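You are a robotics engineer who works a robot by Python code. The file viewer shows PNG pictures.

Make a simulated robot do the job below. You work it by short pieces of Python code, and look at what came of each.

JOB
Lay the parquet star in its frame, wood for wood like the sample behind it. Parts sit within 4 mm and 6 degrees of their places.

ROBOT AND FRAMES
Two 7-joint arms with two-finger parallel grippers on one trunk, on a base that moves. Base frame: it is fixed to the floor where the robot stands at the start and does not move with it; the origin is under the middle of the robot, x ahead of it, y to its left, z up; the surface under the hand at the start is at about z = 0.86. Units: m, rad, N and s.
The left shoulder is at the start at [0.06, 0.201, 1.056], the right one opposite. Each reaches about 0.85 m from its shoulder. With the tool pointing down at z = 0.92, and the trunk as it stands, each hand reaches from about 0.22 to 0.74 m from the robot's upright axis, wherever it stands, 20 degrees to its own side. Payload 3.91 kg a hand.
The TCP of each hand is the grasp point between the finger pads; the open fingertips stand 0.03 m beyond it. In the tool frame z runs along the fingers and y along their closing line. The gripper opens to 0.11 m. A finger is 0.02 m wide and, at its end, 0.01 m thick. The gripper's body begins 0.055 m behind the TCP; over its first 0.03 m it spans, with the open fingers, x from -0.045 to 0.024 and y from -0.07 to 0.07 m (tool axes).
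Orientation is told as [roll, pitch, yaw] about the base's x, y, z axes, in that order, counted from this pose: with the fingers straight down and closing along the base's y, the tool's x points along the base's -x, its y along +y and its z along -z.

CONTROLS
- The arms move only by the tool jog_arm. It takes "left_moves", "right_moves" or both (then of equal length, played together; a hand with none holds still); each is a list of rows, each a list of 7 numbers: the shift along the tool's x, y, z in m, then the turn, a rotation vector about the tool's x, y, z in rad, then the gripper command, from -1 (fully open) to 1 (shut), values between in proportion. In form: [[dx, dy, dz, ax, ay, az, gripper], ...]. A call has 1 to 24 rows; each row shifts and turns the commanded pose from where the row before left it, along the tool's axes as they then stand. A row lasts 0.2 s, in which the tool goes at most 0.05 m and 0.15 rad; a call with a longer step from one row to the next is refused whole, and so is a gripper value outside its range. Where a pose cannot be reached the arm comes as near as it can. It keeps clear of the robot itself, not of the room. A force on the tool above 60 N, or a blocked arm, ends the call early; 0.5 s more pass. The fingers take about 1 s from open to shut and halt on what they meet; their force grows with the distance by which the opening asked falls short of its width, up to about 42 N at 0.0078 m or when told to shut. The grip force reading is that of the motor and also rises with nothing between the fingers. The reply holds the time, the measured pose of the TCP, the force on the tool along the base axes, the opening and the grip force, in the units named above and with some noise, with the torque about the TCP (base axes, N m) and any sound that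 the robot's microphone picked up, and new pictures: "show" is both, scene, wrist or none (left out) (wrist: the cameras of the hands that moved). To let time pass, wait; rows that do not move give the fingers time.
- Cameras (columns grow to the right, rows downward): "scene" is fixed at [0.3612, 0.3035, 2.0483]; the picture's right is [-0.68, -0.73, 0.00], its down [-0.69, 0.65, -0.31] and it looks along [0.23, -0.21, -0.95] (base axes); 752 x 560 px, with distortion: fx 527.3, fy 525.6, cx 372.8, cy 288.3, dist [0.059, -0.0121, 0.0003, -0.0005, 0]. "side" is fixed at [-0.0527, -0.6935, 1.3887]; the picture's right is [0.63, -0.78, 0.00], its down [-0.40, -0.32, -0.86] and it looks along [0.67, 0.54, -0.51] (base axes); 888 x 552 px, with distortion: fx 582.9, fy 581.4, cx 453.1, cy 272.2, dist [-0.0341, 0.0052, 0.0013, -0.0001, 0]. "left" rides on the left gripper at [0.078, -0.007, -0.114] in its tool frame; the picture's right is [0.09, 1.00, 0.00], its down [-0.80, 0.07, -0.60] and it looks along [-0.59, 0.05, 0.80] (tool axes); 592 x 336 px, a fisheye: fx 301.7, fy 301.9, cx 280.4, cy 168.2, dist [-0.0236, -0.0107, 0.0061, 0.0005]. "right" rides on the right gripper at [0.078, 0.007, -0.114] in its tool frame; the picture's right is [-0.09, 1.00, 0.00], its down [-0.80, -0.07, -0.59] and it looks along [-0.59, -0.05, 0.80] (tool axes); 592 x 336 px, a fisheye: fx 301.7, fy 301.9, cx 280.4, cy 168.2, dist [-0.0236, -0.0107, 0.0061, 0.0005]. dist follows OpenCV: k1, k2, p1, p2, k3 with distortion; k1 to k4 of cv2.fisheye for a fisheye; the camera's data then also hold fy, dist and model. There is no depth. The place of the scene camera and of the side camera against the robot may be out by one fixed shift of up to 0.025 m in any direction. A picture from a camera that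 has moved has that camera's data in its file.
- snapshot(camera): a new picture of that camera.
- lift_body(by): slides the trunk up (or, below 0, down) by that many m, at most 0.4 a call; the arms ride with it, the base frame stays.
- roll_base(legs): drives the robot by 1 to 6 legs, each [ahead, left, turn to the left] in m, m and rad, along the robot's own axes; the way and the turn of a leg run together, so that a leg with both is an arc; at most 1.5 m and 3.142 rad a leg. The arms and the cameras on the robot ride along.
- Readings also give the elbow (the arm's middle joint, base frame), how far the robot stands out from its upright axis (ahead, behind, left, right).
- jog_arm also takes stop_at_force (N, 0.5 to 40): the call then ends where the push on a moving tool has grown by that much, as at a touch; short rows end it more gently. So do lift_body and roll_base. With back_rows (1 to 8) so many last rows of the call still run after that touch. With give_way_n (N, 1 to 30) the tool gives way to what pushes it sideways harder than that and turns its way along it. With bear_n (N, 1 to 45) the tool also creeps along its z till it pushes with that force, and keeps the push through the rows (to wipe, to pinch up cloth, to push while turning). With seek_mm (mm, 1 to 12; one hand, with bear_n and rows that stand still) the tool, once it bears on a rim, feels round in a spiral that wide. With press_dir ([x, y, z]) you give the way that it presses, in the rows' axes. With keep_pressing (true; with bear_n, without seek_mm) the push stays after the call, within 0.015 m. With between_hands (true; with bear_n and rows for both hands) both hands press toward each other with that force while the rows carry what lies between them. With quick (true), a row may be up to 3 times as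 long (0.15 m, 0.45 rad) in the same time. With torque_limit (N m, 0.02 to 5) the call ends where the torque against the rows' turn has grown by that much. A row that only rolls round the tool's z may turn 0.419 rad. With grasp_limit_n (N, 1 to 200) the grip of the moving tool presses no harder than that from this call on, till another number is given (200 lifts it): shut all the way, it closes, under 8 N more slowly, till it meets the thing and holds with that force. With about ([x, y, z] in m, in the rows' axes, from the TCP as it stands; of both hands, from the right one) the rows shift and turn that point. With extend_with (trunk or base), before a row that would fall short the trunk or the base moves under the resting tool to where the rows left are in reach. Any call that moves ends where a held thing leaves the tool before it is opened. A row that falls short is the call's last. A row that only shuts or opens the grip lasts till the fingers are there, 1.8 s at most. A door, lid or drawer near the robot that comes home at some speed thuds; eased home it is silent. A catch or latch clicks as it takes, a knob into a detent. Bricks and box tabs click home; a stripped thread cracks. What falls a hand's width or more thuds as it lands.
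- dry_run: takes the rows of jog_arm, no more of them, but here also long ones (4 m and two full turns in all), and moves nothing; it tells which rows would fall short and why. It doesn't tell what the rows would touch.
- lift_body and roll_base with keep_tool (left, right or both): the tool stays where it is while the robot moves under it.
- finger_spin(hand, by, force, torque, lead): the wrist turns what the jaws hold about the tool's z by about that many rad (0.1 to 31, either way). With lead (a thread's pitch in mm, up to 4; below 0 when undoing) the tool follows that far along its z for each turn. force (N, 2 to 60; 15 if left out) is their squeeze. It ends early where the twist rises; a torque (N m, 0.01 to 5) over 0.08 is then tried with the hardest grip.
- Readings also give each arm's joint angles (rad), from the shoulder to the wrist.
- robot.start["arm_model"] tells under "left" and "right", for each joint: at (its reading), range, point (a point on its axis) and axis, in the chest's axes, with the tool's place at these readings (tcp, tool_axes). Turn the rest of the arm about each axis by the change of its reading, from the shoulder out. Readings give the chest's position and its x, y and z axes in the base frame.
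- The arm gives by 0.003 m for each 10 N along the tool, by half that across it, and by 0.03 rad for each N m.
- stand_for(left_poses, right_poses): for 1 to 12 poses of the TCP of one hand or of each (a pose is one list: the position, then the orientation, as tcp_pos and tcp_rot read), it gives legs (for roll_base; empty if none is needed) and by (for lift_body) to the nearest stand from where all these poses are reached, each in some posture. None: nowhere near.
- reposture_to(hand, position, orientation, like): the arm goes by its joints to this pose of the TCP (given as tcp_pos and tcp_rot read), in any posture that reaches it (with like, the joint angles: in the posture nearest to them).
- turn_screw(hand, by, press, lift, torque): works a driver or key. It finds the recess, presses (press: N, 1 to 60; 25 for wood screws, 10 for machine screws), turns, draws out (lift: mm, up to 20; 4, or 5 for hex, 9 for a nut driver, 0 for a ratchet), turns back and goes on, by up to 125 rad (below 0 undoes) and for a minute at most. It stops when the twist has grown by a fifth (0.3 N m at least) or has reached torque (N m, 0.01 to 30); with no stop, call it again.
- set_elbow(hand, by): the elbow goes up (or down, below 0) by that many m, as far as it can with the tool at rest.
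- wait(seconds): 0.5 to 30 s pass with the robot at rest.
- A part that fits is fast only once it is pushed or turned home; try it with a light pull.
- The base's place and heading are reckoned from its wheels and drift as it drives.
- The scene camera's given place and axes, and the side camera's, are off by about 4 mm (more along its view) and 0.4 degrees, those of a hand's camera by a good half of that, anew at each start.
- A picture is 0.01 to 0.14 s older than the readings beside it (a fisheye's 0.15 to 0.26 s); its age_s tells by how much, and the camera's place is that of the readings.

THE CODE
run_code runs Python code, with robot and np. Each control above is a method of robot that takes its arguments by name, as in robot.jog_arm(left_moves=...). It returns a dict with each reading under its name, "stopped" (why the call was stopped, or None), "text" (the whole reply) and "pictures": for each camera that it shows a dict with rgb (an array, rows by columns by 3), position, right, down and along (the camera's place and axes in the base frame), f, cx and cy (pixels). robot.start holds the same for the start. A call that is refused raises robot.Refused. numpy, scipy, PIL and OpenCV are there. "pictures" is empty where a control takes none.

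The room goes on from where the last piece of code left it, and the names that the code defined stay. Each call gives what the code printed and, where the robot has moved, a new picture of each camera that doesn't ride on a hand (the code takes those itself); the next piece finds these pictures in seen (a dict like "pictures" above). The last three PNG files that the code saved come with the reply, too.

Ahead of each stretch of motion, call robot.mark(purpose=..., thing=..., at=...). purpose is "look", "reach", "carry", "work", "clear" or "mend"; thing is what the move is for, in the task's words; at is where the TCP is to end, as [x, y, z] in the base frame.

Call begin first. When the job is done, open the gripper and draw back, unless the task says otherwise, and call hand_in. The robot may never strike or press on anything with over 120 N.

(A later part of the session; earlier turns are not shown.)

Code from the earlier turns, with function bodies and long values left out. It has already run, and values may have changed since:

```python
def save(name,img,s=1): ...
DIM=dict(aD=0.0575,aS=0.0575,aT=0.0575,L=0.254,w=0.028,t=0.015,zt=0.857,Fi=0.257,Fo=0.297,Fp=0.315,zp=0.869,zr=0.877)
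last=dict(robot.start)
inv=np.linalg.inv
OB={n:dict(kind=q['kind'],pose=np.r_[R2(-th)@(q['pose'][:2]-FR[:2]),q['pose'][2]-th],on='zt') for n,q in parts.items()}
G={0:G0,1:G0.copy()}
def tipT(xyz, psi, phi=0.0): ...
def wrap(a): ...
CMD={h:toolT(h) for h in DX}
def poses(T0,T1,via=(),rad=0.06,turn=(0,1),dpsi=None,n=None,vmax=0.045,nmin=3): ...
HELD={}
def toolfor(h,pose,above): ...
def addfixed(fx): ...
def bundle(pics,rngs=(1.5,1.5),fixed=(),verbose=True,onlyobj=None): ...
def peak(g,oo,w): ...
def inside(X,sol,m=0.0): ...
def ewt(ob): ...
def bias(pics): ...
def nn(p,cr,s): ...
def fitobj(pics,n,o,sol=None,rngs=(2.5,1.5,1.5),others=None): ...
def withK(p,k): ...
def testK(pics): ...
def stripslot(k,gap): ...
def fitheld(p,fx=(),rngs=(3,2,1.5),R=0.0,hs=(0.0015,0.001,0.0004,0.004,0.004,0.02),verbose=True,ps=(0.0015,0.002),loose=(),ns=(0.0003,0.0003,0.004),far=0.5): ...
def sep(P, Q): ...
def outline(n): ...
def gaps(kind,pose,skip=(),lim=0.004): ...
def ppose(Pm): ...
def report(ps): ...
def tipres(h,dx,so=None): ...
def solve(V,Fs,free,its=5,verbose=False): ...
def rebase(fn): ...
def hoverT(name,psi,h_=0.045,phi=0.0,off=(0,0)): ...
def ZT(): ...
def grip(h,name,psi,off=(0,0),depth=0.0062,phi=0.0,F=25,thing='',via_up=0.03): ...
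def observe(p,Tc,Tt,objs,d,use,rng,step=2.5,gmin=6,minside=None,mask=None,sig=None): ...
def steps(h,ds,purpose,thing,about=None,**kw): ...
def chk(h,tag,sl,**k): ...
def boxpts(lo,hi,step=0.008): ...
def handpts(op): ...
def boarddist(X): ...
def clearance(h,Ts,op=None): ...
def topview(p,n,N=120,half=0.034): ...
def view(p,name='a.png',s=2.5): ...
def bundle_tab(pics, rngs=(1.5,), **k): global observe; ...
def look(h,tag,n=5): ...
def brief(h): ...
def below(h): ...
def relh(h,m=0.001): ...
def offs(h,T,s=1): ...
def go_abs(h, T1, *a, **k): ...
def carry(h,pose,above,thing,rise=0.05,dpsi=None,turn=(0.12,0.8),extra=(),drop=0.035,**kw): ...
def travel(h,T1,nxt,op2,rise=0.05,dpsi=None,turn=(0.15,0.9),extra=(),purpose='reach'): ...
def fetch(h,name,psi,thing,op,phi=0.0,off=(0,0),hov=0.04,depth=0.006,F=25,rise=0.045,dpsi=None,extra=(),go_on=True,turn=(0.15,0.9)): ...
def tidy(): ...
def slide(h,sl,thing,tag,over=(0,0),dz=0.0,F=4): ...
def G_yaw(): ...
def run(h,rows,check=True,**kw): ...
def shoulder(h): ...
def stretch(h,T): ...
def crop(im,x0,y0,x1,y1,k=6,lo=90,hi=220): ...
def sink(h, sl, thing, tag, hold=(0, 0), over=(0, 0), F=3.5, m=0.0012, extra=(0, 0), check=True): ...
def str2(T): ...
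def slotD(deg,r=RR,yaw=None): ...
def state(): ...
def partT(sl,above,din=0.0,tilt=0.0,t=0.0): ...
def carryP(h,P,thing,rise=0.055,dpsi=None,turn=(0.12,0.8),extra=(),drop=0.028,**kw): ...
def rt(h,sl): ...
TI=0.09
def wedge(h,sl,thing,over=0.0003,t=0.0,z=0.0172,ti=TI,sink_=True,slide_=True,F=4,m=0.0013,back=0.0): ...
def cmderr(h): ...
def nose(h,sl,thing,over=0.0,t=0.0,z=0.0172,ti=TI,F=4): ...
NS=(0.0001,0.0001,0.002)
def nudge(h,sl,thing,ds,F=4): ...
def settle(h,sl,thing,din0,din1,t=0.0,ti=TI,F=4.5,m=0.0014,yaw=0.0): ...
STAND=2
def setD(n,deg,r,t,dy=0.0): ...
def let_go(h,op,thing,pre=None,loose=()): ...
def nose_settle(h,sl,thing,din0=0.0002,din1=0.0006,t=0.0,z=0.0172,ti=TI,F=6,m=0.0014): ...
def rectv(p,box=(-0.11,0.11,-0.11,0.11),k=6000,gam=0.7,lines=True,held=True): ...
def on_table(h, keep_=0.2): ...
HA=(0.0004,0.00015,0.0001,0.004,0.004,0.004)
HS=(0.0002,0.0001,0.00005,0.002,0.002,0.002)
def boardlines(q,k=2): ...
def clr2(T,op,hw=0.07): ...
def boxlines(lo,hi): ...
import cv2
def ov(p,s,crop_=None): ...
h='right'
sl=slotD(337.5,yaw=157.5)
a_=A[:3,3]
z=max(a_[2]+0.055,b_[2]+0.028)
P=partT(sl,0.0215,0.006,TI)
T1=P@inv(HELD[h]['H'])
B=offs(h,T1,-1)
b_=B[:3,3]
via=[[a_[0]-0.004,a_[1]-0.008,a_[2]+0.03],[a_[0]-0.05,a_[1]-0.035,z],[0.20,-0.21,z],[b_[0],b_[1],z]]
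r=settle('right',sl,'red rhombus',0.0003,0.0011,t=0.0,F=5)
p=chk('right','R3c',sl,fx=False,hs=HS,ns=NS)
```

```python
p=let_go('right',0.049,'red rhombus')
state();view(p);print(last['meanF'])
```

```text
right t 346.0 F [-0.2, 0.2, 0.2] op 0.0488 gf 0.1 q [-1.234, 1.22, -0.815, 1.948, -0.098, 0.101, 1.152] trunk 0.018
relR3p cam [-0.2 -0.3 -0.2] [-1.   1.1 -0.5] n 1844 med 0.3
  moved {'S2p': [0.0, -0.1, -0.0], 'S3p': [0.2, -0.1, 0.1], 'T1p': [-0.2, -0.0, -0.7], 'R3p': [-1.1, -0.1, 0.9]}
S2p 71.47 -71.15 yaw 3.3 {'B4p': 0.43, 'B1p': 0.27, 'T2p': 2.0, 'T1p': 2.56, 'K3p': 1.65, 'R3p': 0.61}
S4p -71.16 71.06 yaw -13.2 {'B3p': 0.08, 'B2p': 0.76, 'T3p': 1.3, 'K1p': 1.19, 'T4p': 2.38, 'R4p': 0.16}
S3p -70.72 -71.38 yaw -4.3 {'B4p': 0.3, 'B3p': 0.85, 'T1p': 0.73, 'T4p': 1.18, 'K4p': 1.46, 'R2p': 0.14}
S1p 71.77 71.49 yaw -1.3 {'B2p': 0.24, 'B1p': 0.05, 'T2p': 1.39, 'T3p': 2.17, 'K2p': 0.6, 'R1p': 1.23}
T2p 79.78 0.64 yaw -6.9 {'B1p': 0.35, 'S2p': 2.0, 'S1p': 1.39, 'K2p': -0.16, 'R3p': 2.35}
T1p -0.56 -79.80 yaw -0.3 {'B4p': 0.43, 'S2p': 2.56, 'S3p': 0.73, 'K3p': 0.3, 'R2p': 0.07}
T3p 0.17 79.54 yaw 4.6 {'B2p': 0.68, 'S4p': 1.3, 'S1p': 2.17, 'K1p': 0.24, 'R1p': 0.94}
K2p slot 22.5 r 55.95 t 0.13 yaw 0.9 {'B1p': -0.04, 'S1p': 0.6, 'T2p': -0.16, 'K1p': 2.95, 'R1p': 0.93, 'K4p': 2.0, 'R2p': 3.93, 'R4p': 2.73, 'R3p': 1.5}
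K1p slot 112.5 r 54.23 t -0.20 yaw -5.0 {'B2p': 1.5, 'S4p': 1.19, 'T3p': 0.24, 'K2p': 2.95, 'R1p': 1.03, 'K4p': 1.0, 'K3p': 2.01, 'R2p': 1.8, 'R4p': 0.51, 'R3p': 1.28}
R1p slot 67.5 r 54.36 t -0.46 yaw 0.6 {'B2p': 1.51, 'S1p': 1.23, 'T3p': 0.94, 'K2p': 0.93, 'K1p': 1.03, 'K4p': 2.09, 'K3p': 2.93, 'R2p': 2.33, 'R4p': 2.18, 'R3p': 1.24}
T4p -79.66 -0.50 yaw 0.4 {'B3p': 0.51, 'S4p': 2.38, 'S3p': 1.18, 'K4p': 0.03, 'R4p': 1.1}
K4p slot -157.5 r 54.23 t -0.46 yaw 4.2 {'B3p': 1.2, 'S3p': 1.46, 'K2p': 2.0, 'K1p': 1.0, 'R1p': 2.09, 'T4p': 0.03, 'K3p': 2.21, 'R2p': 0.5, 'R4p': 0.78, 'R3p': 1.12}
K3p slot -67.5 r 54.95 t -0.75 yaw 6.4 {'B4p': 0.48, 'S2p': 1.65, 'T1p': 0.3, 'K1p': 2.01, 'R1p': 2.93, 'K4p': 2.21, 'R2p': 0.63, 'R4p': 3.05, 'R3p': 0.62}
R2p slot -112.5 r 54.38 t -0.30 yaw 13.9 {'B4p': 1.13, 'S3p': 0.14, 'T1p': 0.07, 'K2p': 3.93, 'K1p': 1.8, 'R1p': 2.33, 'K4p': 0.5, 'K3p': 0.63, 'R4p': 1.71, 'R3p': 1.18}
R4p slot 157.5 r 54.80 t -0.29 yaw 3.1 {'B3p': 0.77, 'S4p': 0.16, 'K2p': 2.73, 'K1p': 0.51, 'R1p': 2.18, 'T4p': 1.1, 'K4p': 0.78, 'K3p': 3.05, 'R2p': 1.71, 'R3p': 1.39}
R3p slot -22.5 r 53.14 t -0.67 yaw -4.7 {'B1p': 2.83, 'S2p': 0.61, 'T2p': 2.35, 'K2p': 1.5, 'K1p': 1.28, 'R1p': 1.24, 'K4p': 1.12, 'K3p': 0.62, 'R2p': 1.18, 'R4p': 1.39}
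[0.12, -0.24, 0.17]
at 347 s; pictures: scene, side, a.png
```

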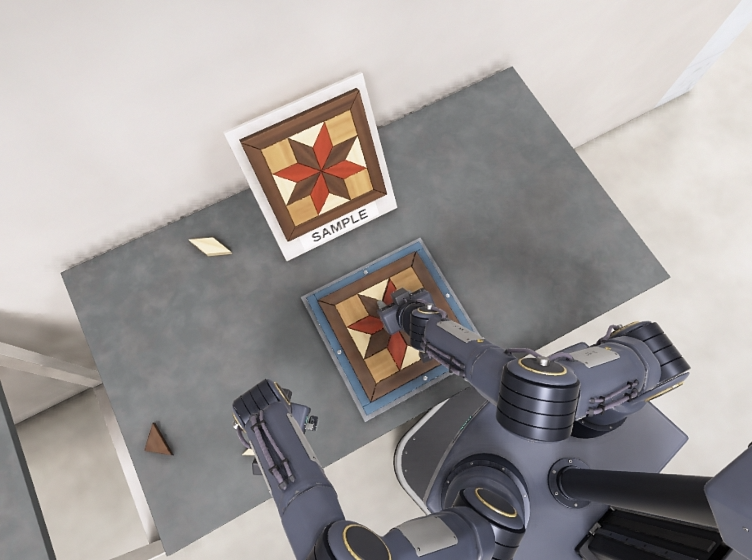

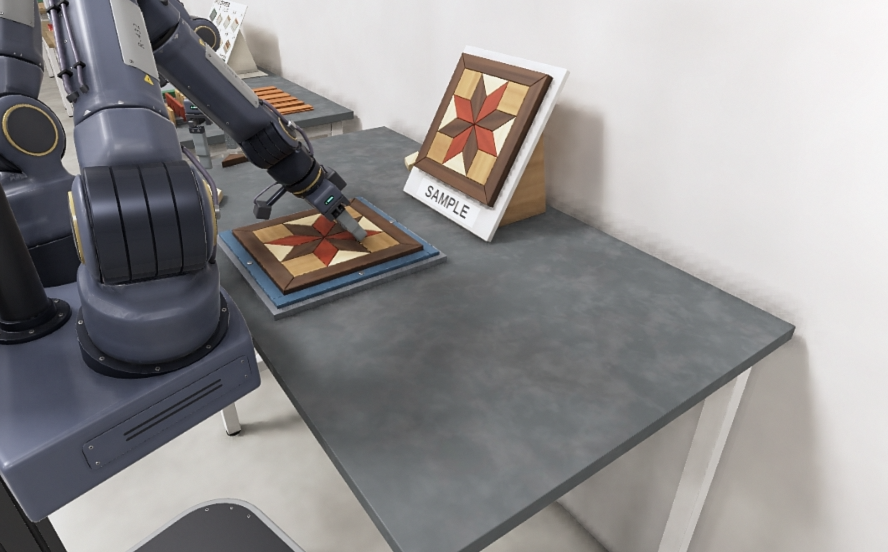

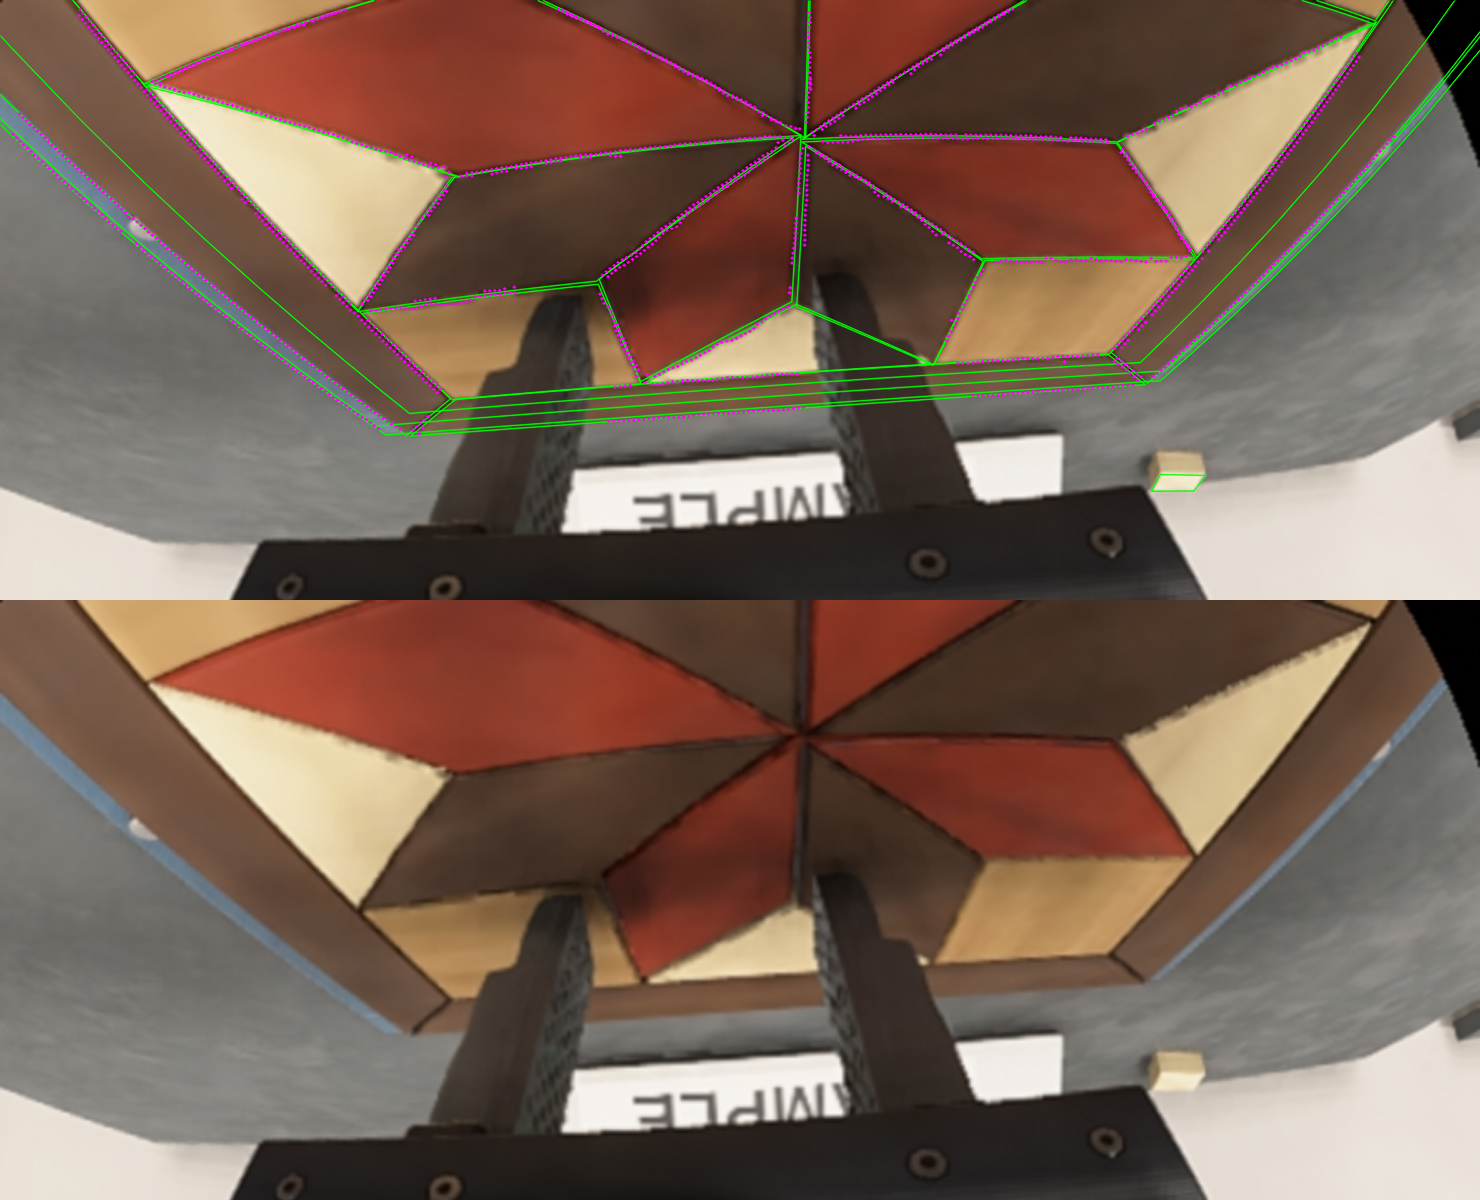

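```python
T1=tipT([0.11,-0.36,0.975],0.0)
A=inv(G[STAND])@CMD['right'];a_=A[:3,3]
Ts=poses(A,T1,via=[[a_[0],a_[1],a_[2]+0.06]],rad=0.035,turn=(0.15,0.9),vmax=0.042);print((clearance('right',Ts,0.11)*1e3).round(0),stretch('right',T1))
print(np.array([((handpts(0.11)@T[:3,:3].T+T[:3,3])[:,2].min()-DIM['zp']-0.016)*1e3 for T in Ts]).round(1))
r=travel('right',T1,'red rhombus',0.11,rise=0.06,purpose='clear')
```

```text
[199. 200. 205. 212. 207. 201. 195. 189. 185. 191. 203. 215. 224. 227.] 0.4296365887154617
[ 0.9  7.1 25.9 54.3 63.8 66.3 69.  72.  75.1 78.4 81.9 84.5 85.9 86.3]
right t 350.3 F [0.3, 0.0, 0.2] op 0.1095 gf 0.1 q [-0.045, 0.485, -0.464, 1.714, -0.152, 0.862, -0.005] trunk 0.018
at 350 s; pictures: scene, side
```

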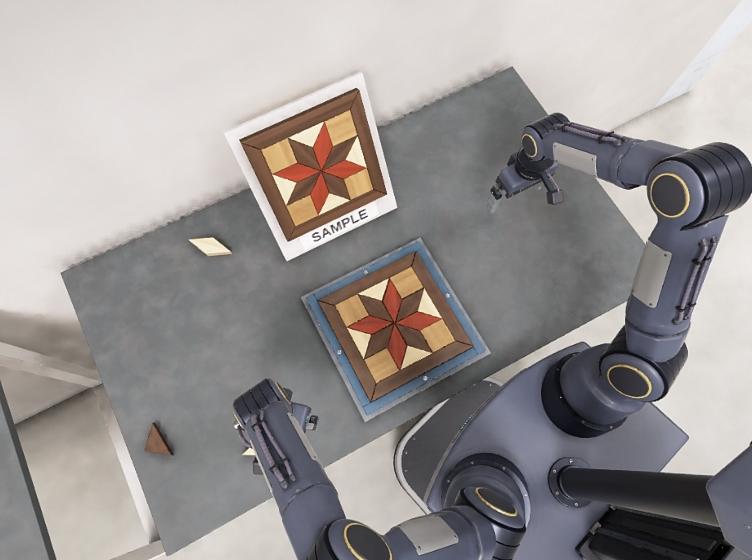

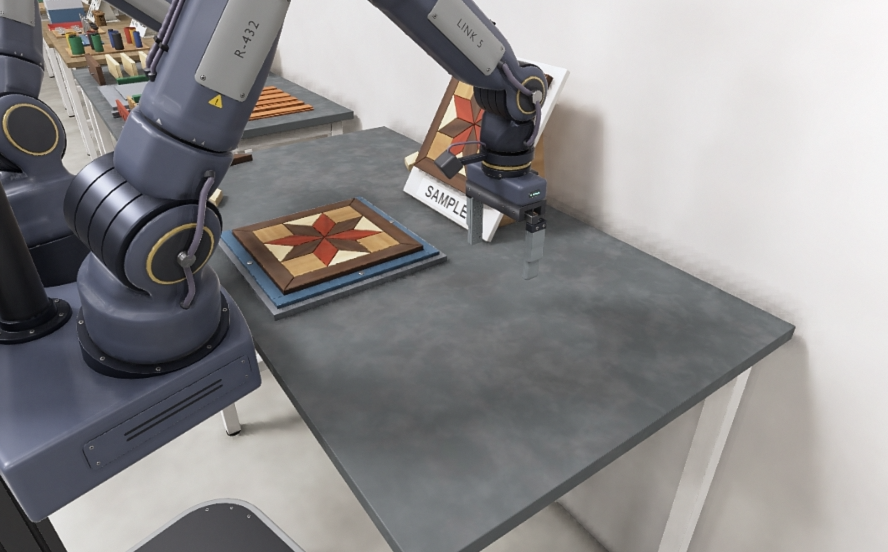

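```python
def av(c,n=6):
    L=[robot.snapshot(camera=c)['pictures'][c] for _ in range(n)];q=dict(L[0]);q['rgb']=np.mean([l['rgb'].astype(np.float32) for l in L],0);return q
qs_=av('scene');qd_=av('side')
im=qs_['rgb']
def warp(im,quad,N=640,m=40):
    dst=np.float32([[m,m],[N-m,m],[N-m,N-m],[m,N-m]]);Hm=cv2.getPerspectiveTransform(np.float32(quad),dst)
    return np.clip(cv2.warpPerspective(im,Hm,(N,N),flags=cv2.INTER_CUBIC),0,255).astype(np.uint8)
samp=warp(im,[(240,140),(357.5,88),(387,194),(289,241)])
mine=warp(im,[(318,300),(415.5,250.5),(473,345),(371,401.5)])
save('a.png',np.hstack([samp,mine]))
save('b.png',cv2.resize(np.clip(qd_['rgb'][185:325,210:455],0,255).astype(np.uint8),None,fx=6,fy=6,interpolation=cv2.INTER_CUBIC))
s0=robot.start['pictures']['scene']['rgb']
save('c.png',np.hstack([s0,np.clip(im,0,255).astype(np.uint8)]))
# deviation from nominal places
D=[]
for n,o in OB.items():
    if o['on']!='zp': continue
    x,y,w=o['pose'];k=n[0]
    if k in 'KR':
        a=np.radians(np.round((np.degrees(np.arctan2(y,x))-22.5)/45)*45+22.5);e=np.hypot(x-0.0545*np.cos(a),y-0.0545*np.sin(a));dy=wrap(2*(w-a))/2
    elif k=='S': e=np.hypot(abs(x)-0.071,abs(y)-0.071);dy=wrap(4*w)/4
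    elif k=='T': e=np.hypot(max(abs(x),abs(y))-0.0793,min(abs(x),abs(y)));dy=wrap(4*w)/4
    else: e=min(abs(x),abs(y));dy=wrap(4*w)/4
    D.append((n,round(e*1e3,1),round(np.degrees(dy),1),round(max(abs(x),abs(y))*1e3,1)))
print(len(D),D)
```

```text
20 [('B4p', np.float64(0.4), np.float64(0.1), np.float64(115.3)), ('B3p', np.float64(0.1), np.float64(-0.0), np.float64(115.2)), ('B2p', np.float64(0.3), np.float64(-0.1), np.float64(115.5)), ('B1p', np.float64(0.6), np.float64(-0.0), np.float64(115.4)), ('S2p', np.float64(0.5), np.float64(0.2), np.float64(71.5)), ('S4p', np.float64(0.2), np.float64(-0.8), np.float64(71.2)), ('S3p', np.float64(0.5), np.float64(-0.2), np.float64(71.4)), ('S1p', np.float64(0.9), np.float64(-0.1), np.float64(71.8)), ('T2p', np.float64(0.8), np.float64(-0.4), np.float64(79.8)), ('T1p', np.float64(0.7), np.float64(-0.0), np.float64(79.8)), ('T3p', np.float64(0.3), np.float64(0.3), np.float64(79.5)), ('K2p', np.float64(1.5), np.float64(0.1), np.float64(51.6)), ('K1p', np.float64(0.3), np.float64(-0.3), np.float64(50.2)), ('R1p', np.float64(0.5), np.float64(0.0), np.float64(50.0)), ('T4p', np.float64(0.6), np.float64(0.0), np.float64(79.7)), ('K4p', np.float64(0.5), np.float64(0.2), np.float64(50.3)), ('K3p', np.float64(0.9), np.float64(0.4), np.float64(51.1)), ('R2p', np.float64(0.3), np.float64(0.8), np.float64(50.1)), ('R4p', np.float64(0.4), np.float64(0.2), np.float64(50.5)), ('R3p', np.float64(1.5), np.float64(-0.3), np.float64(48.8))]
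at 350 s; pictures: a.png, b.png, c.png
```

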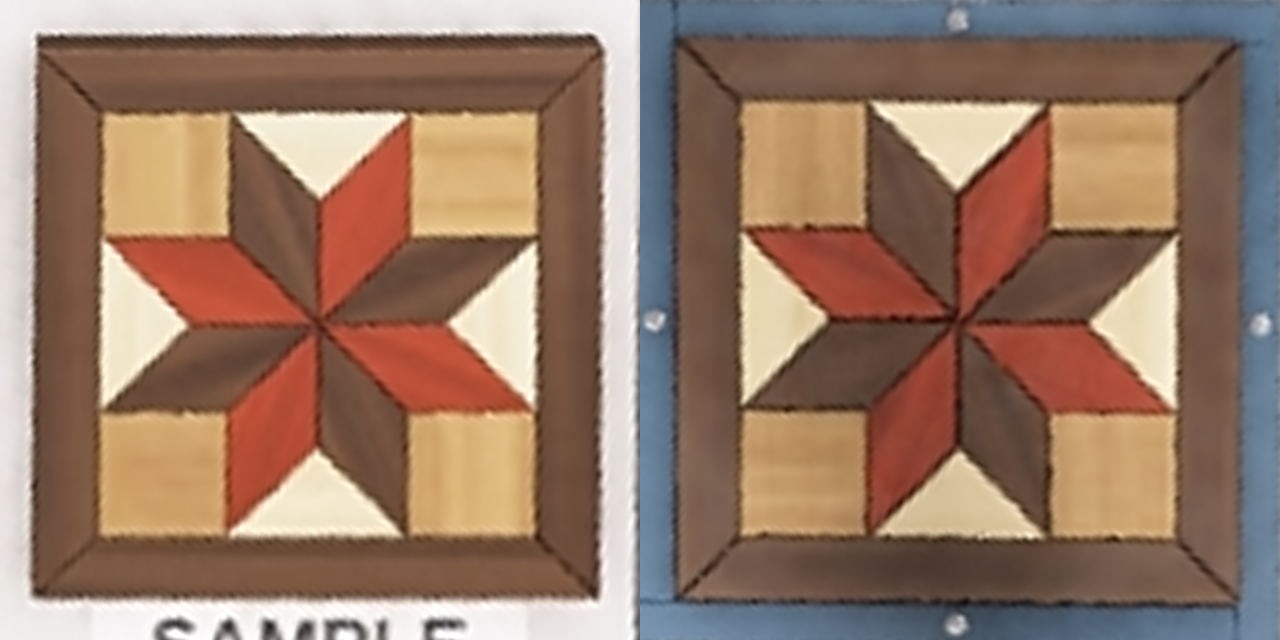

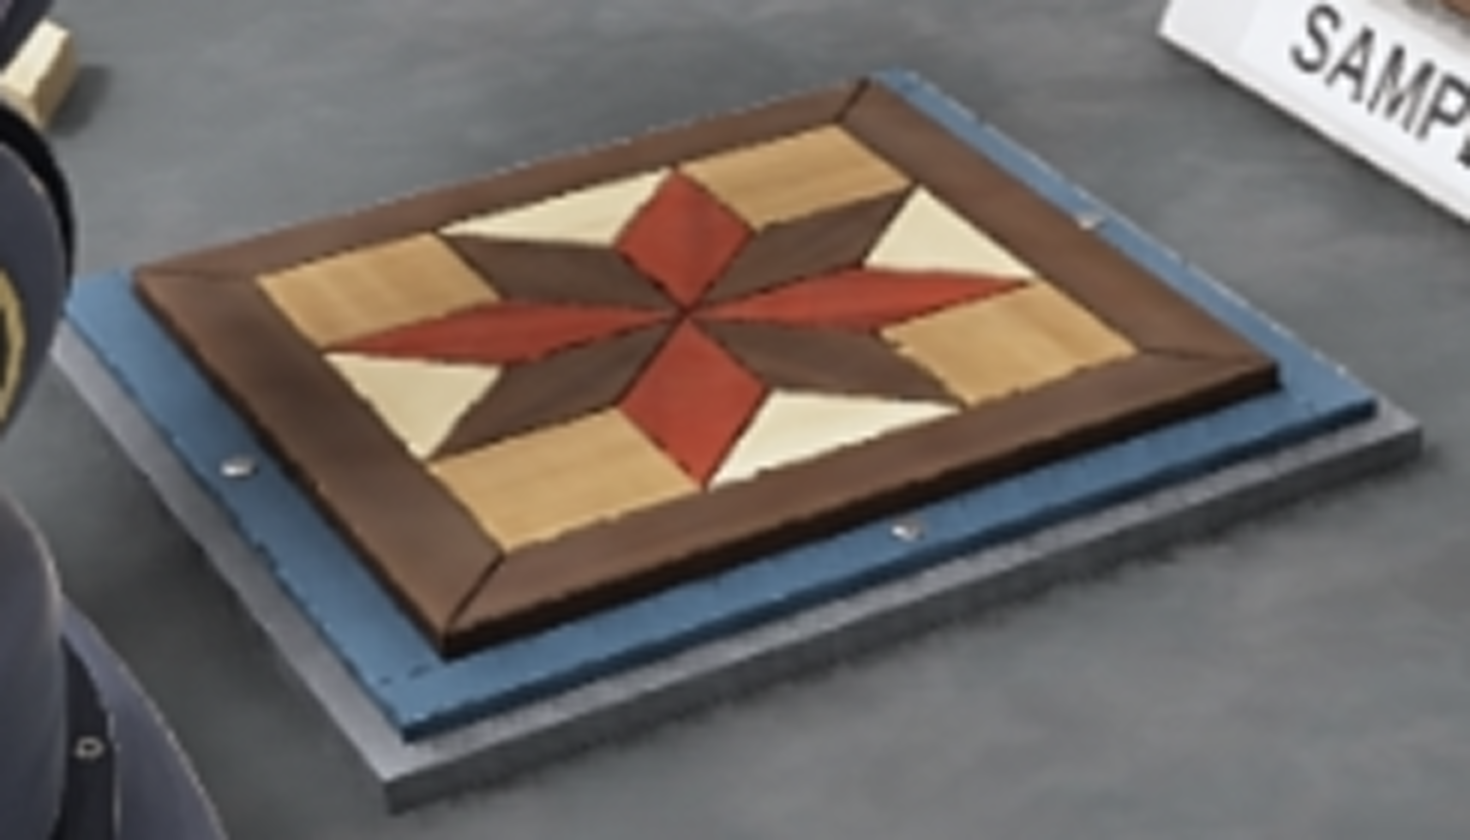

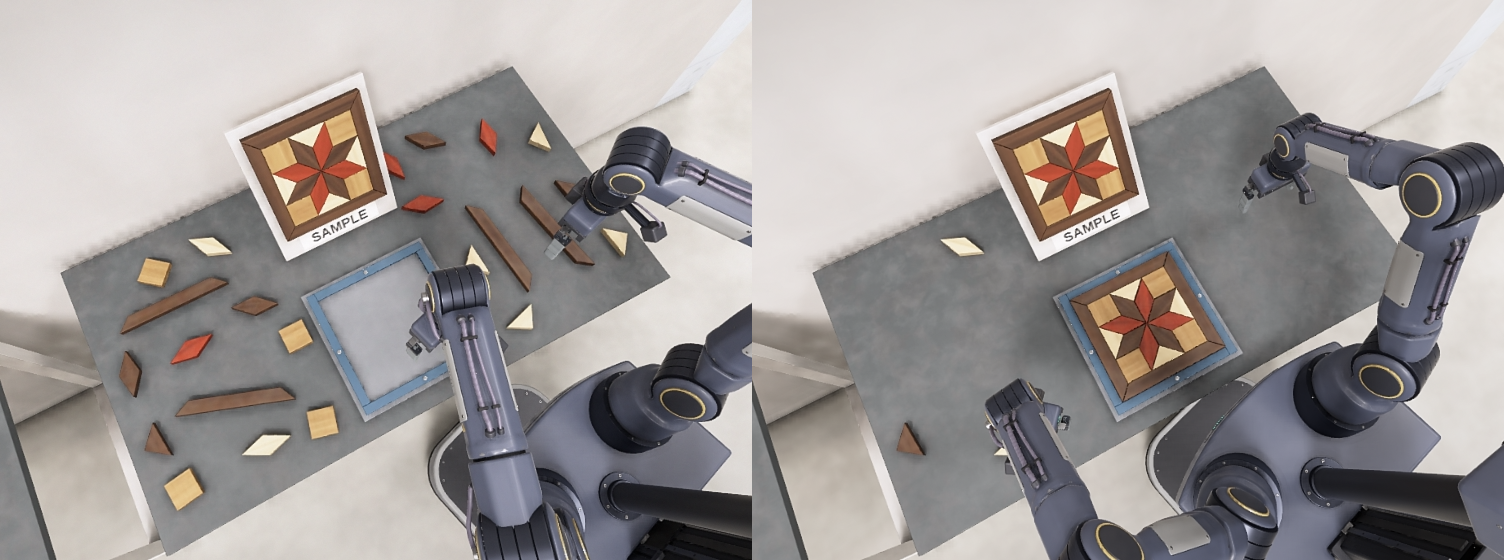

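Request:
hand_in()

```text
Handed in.
```

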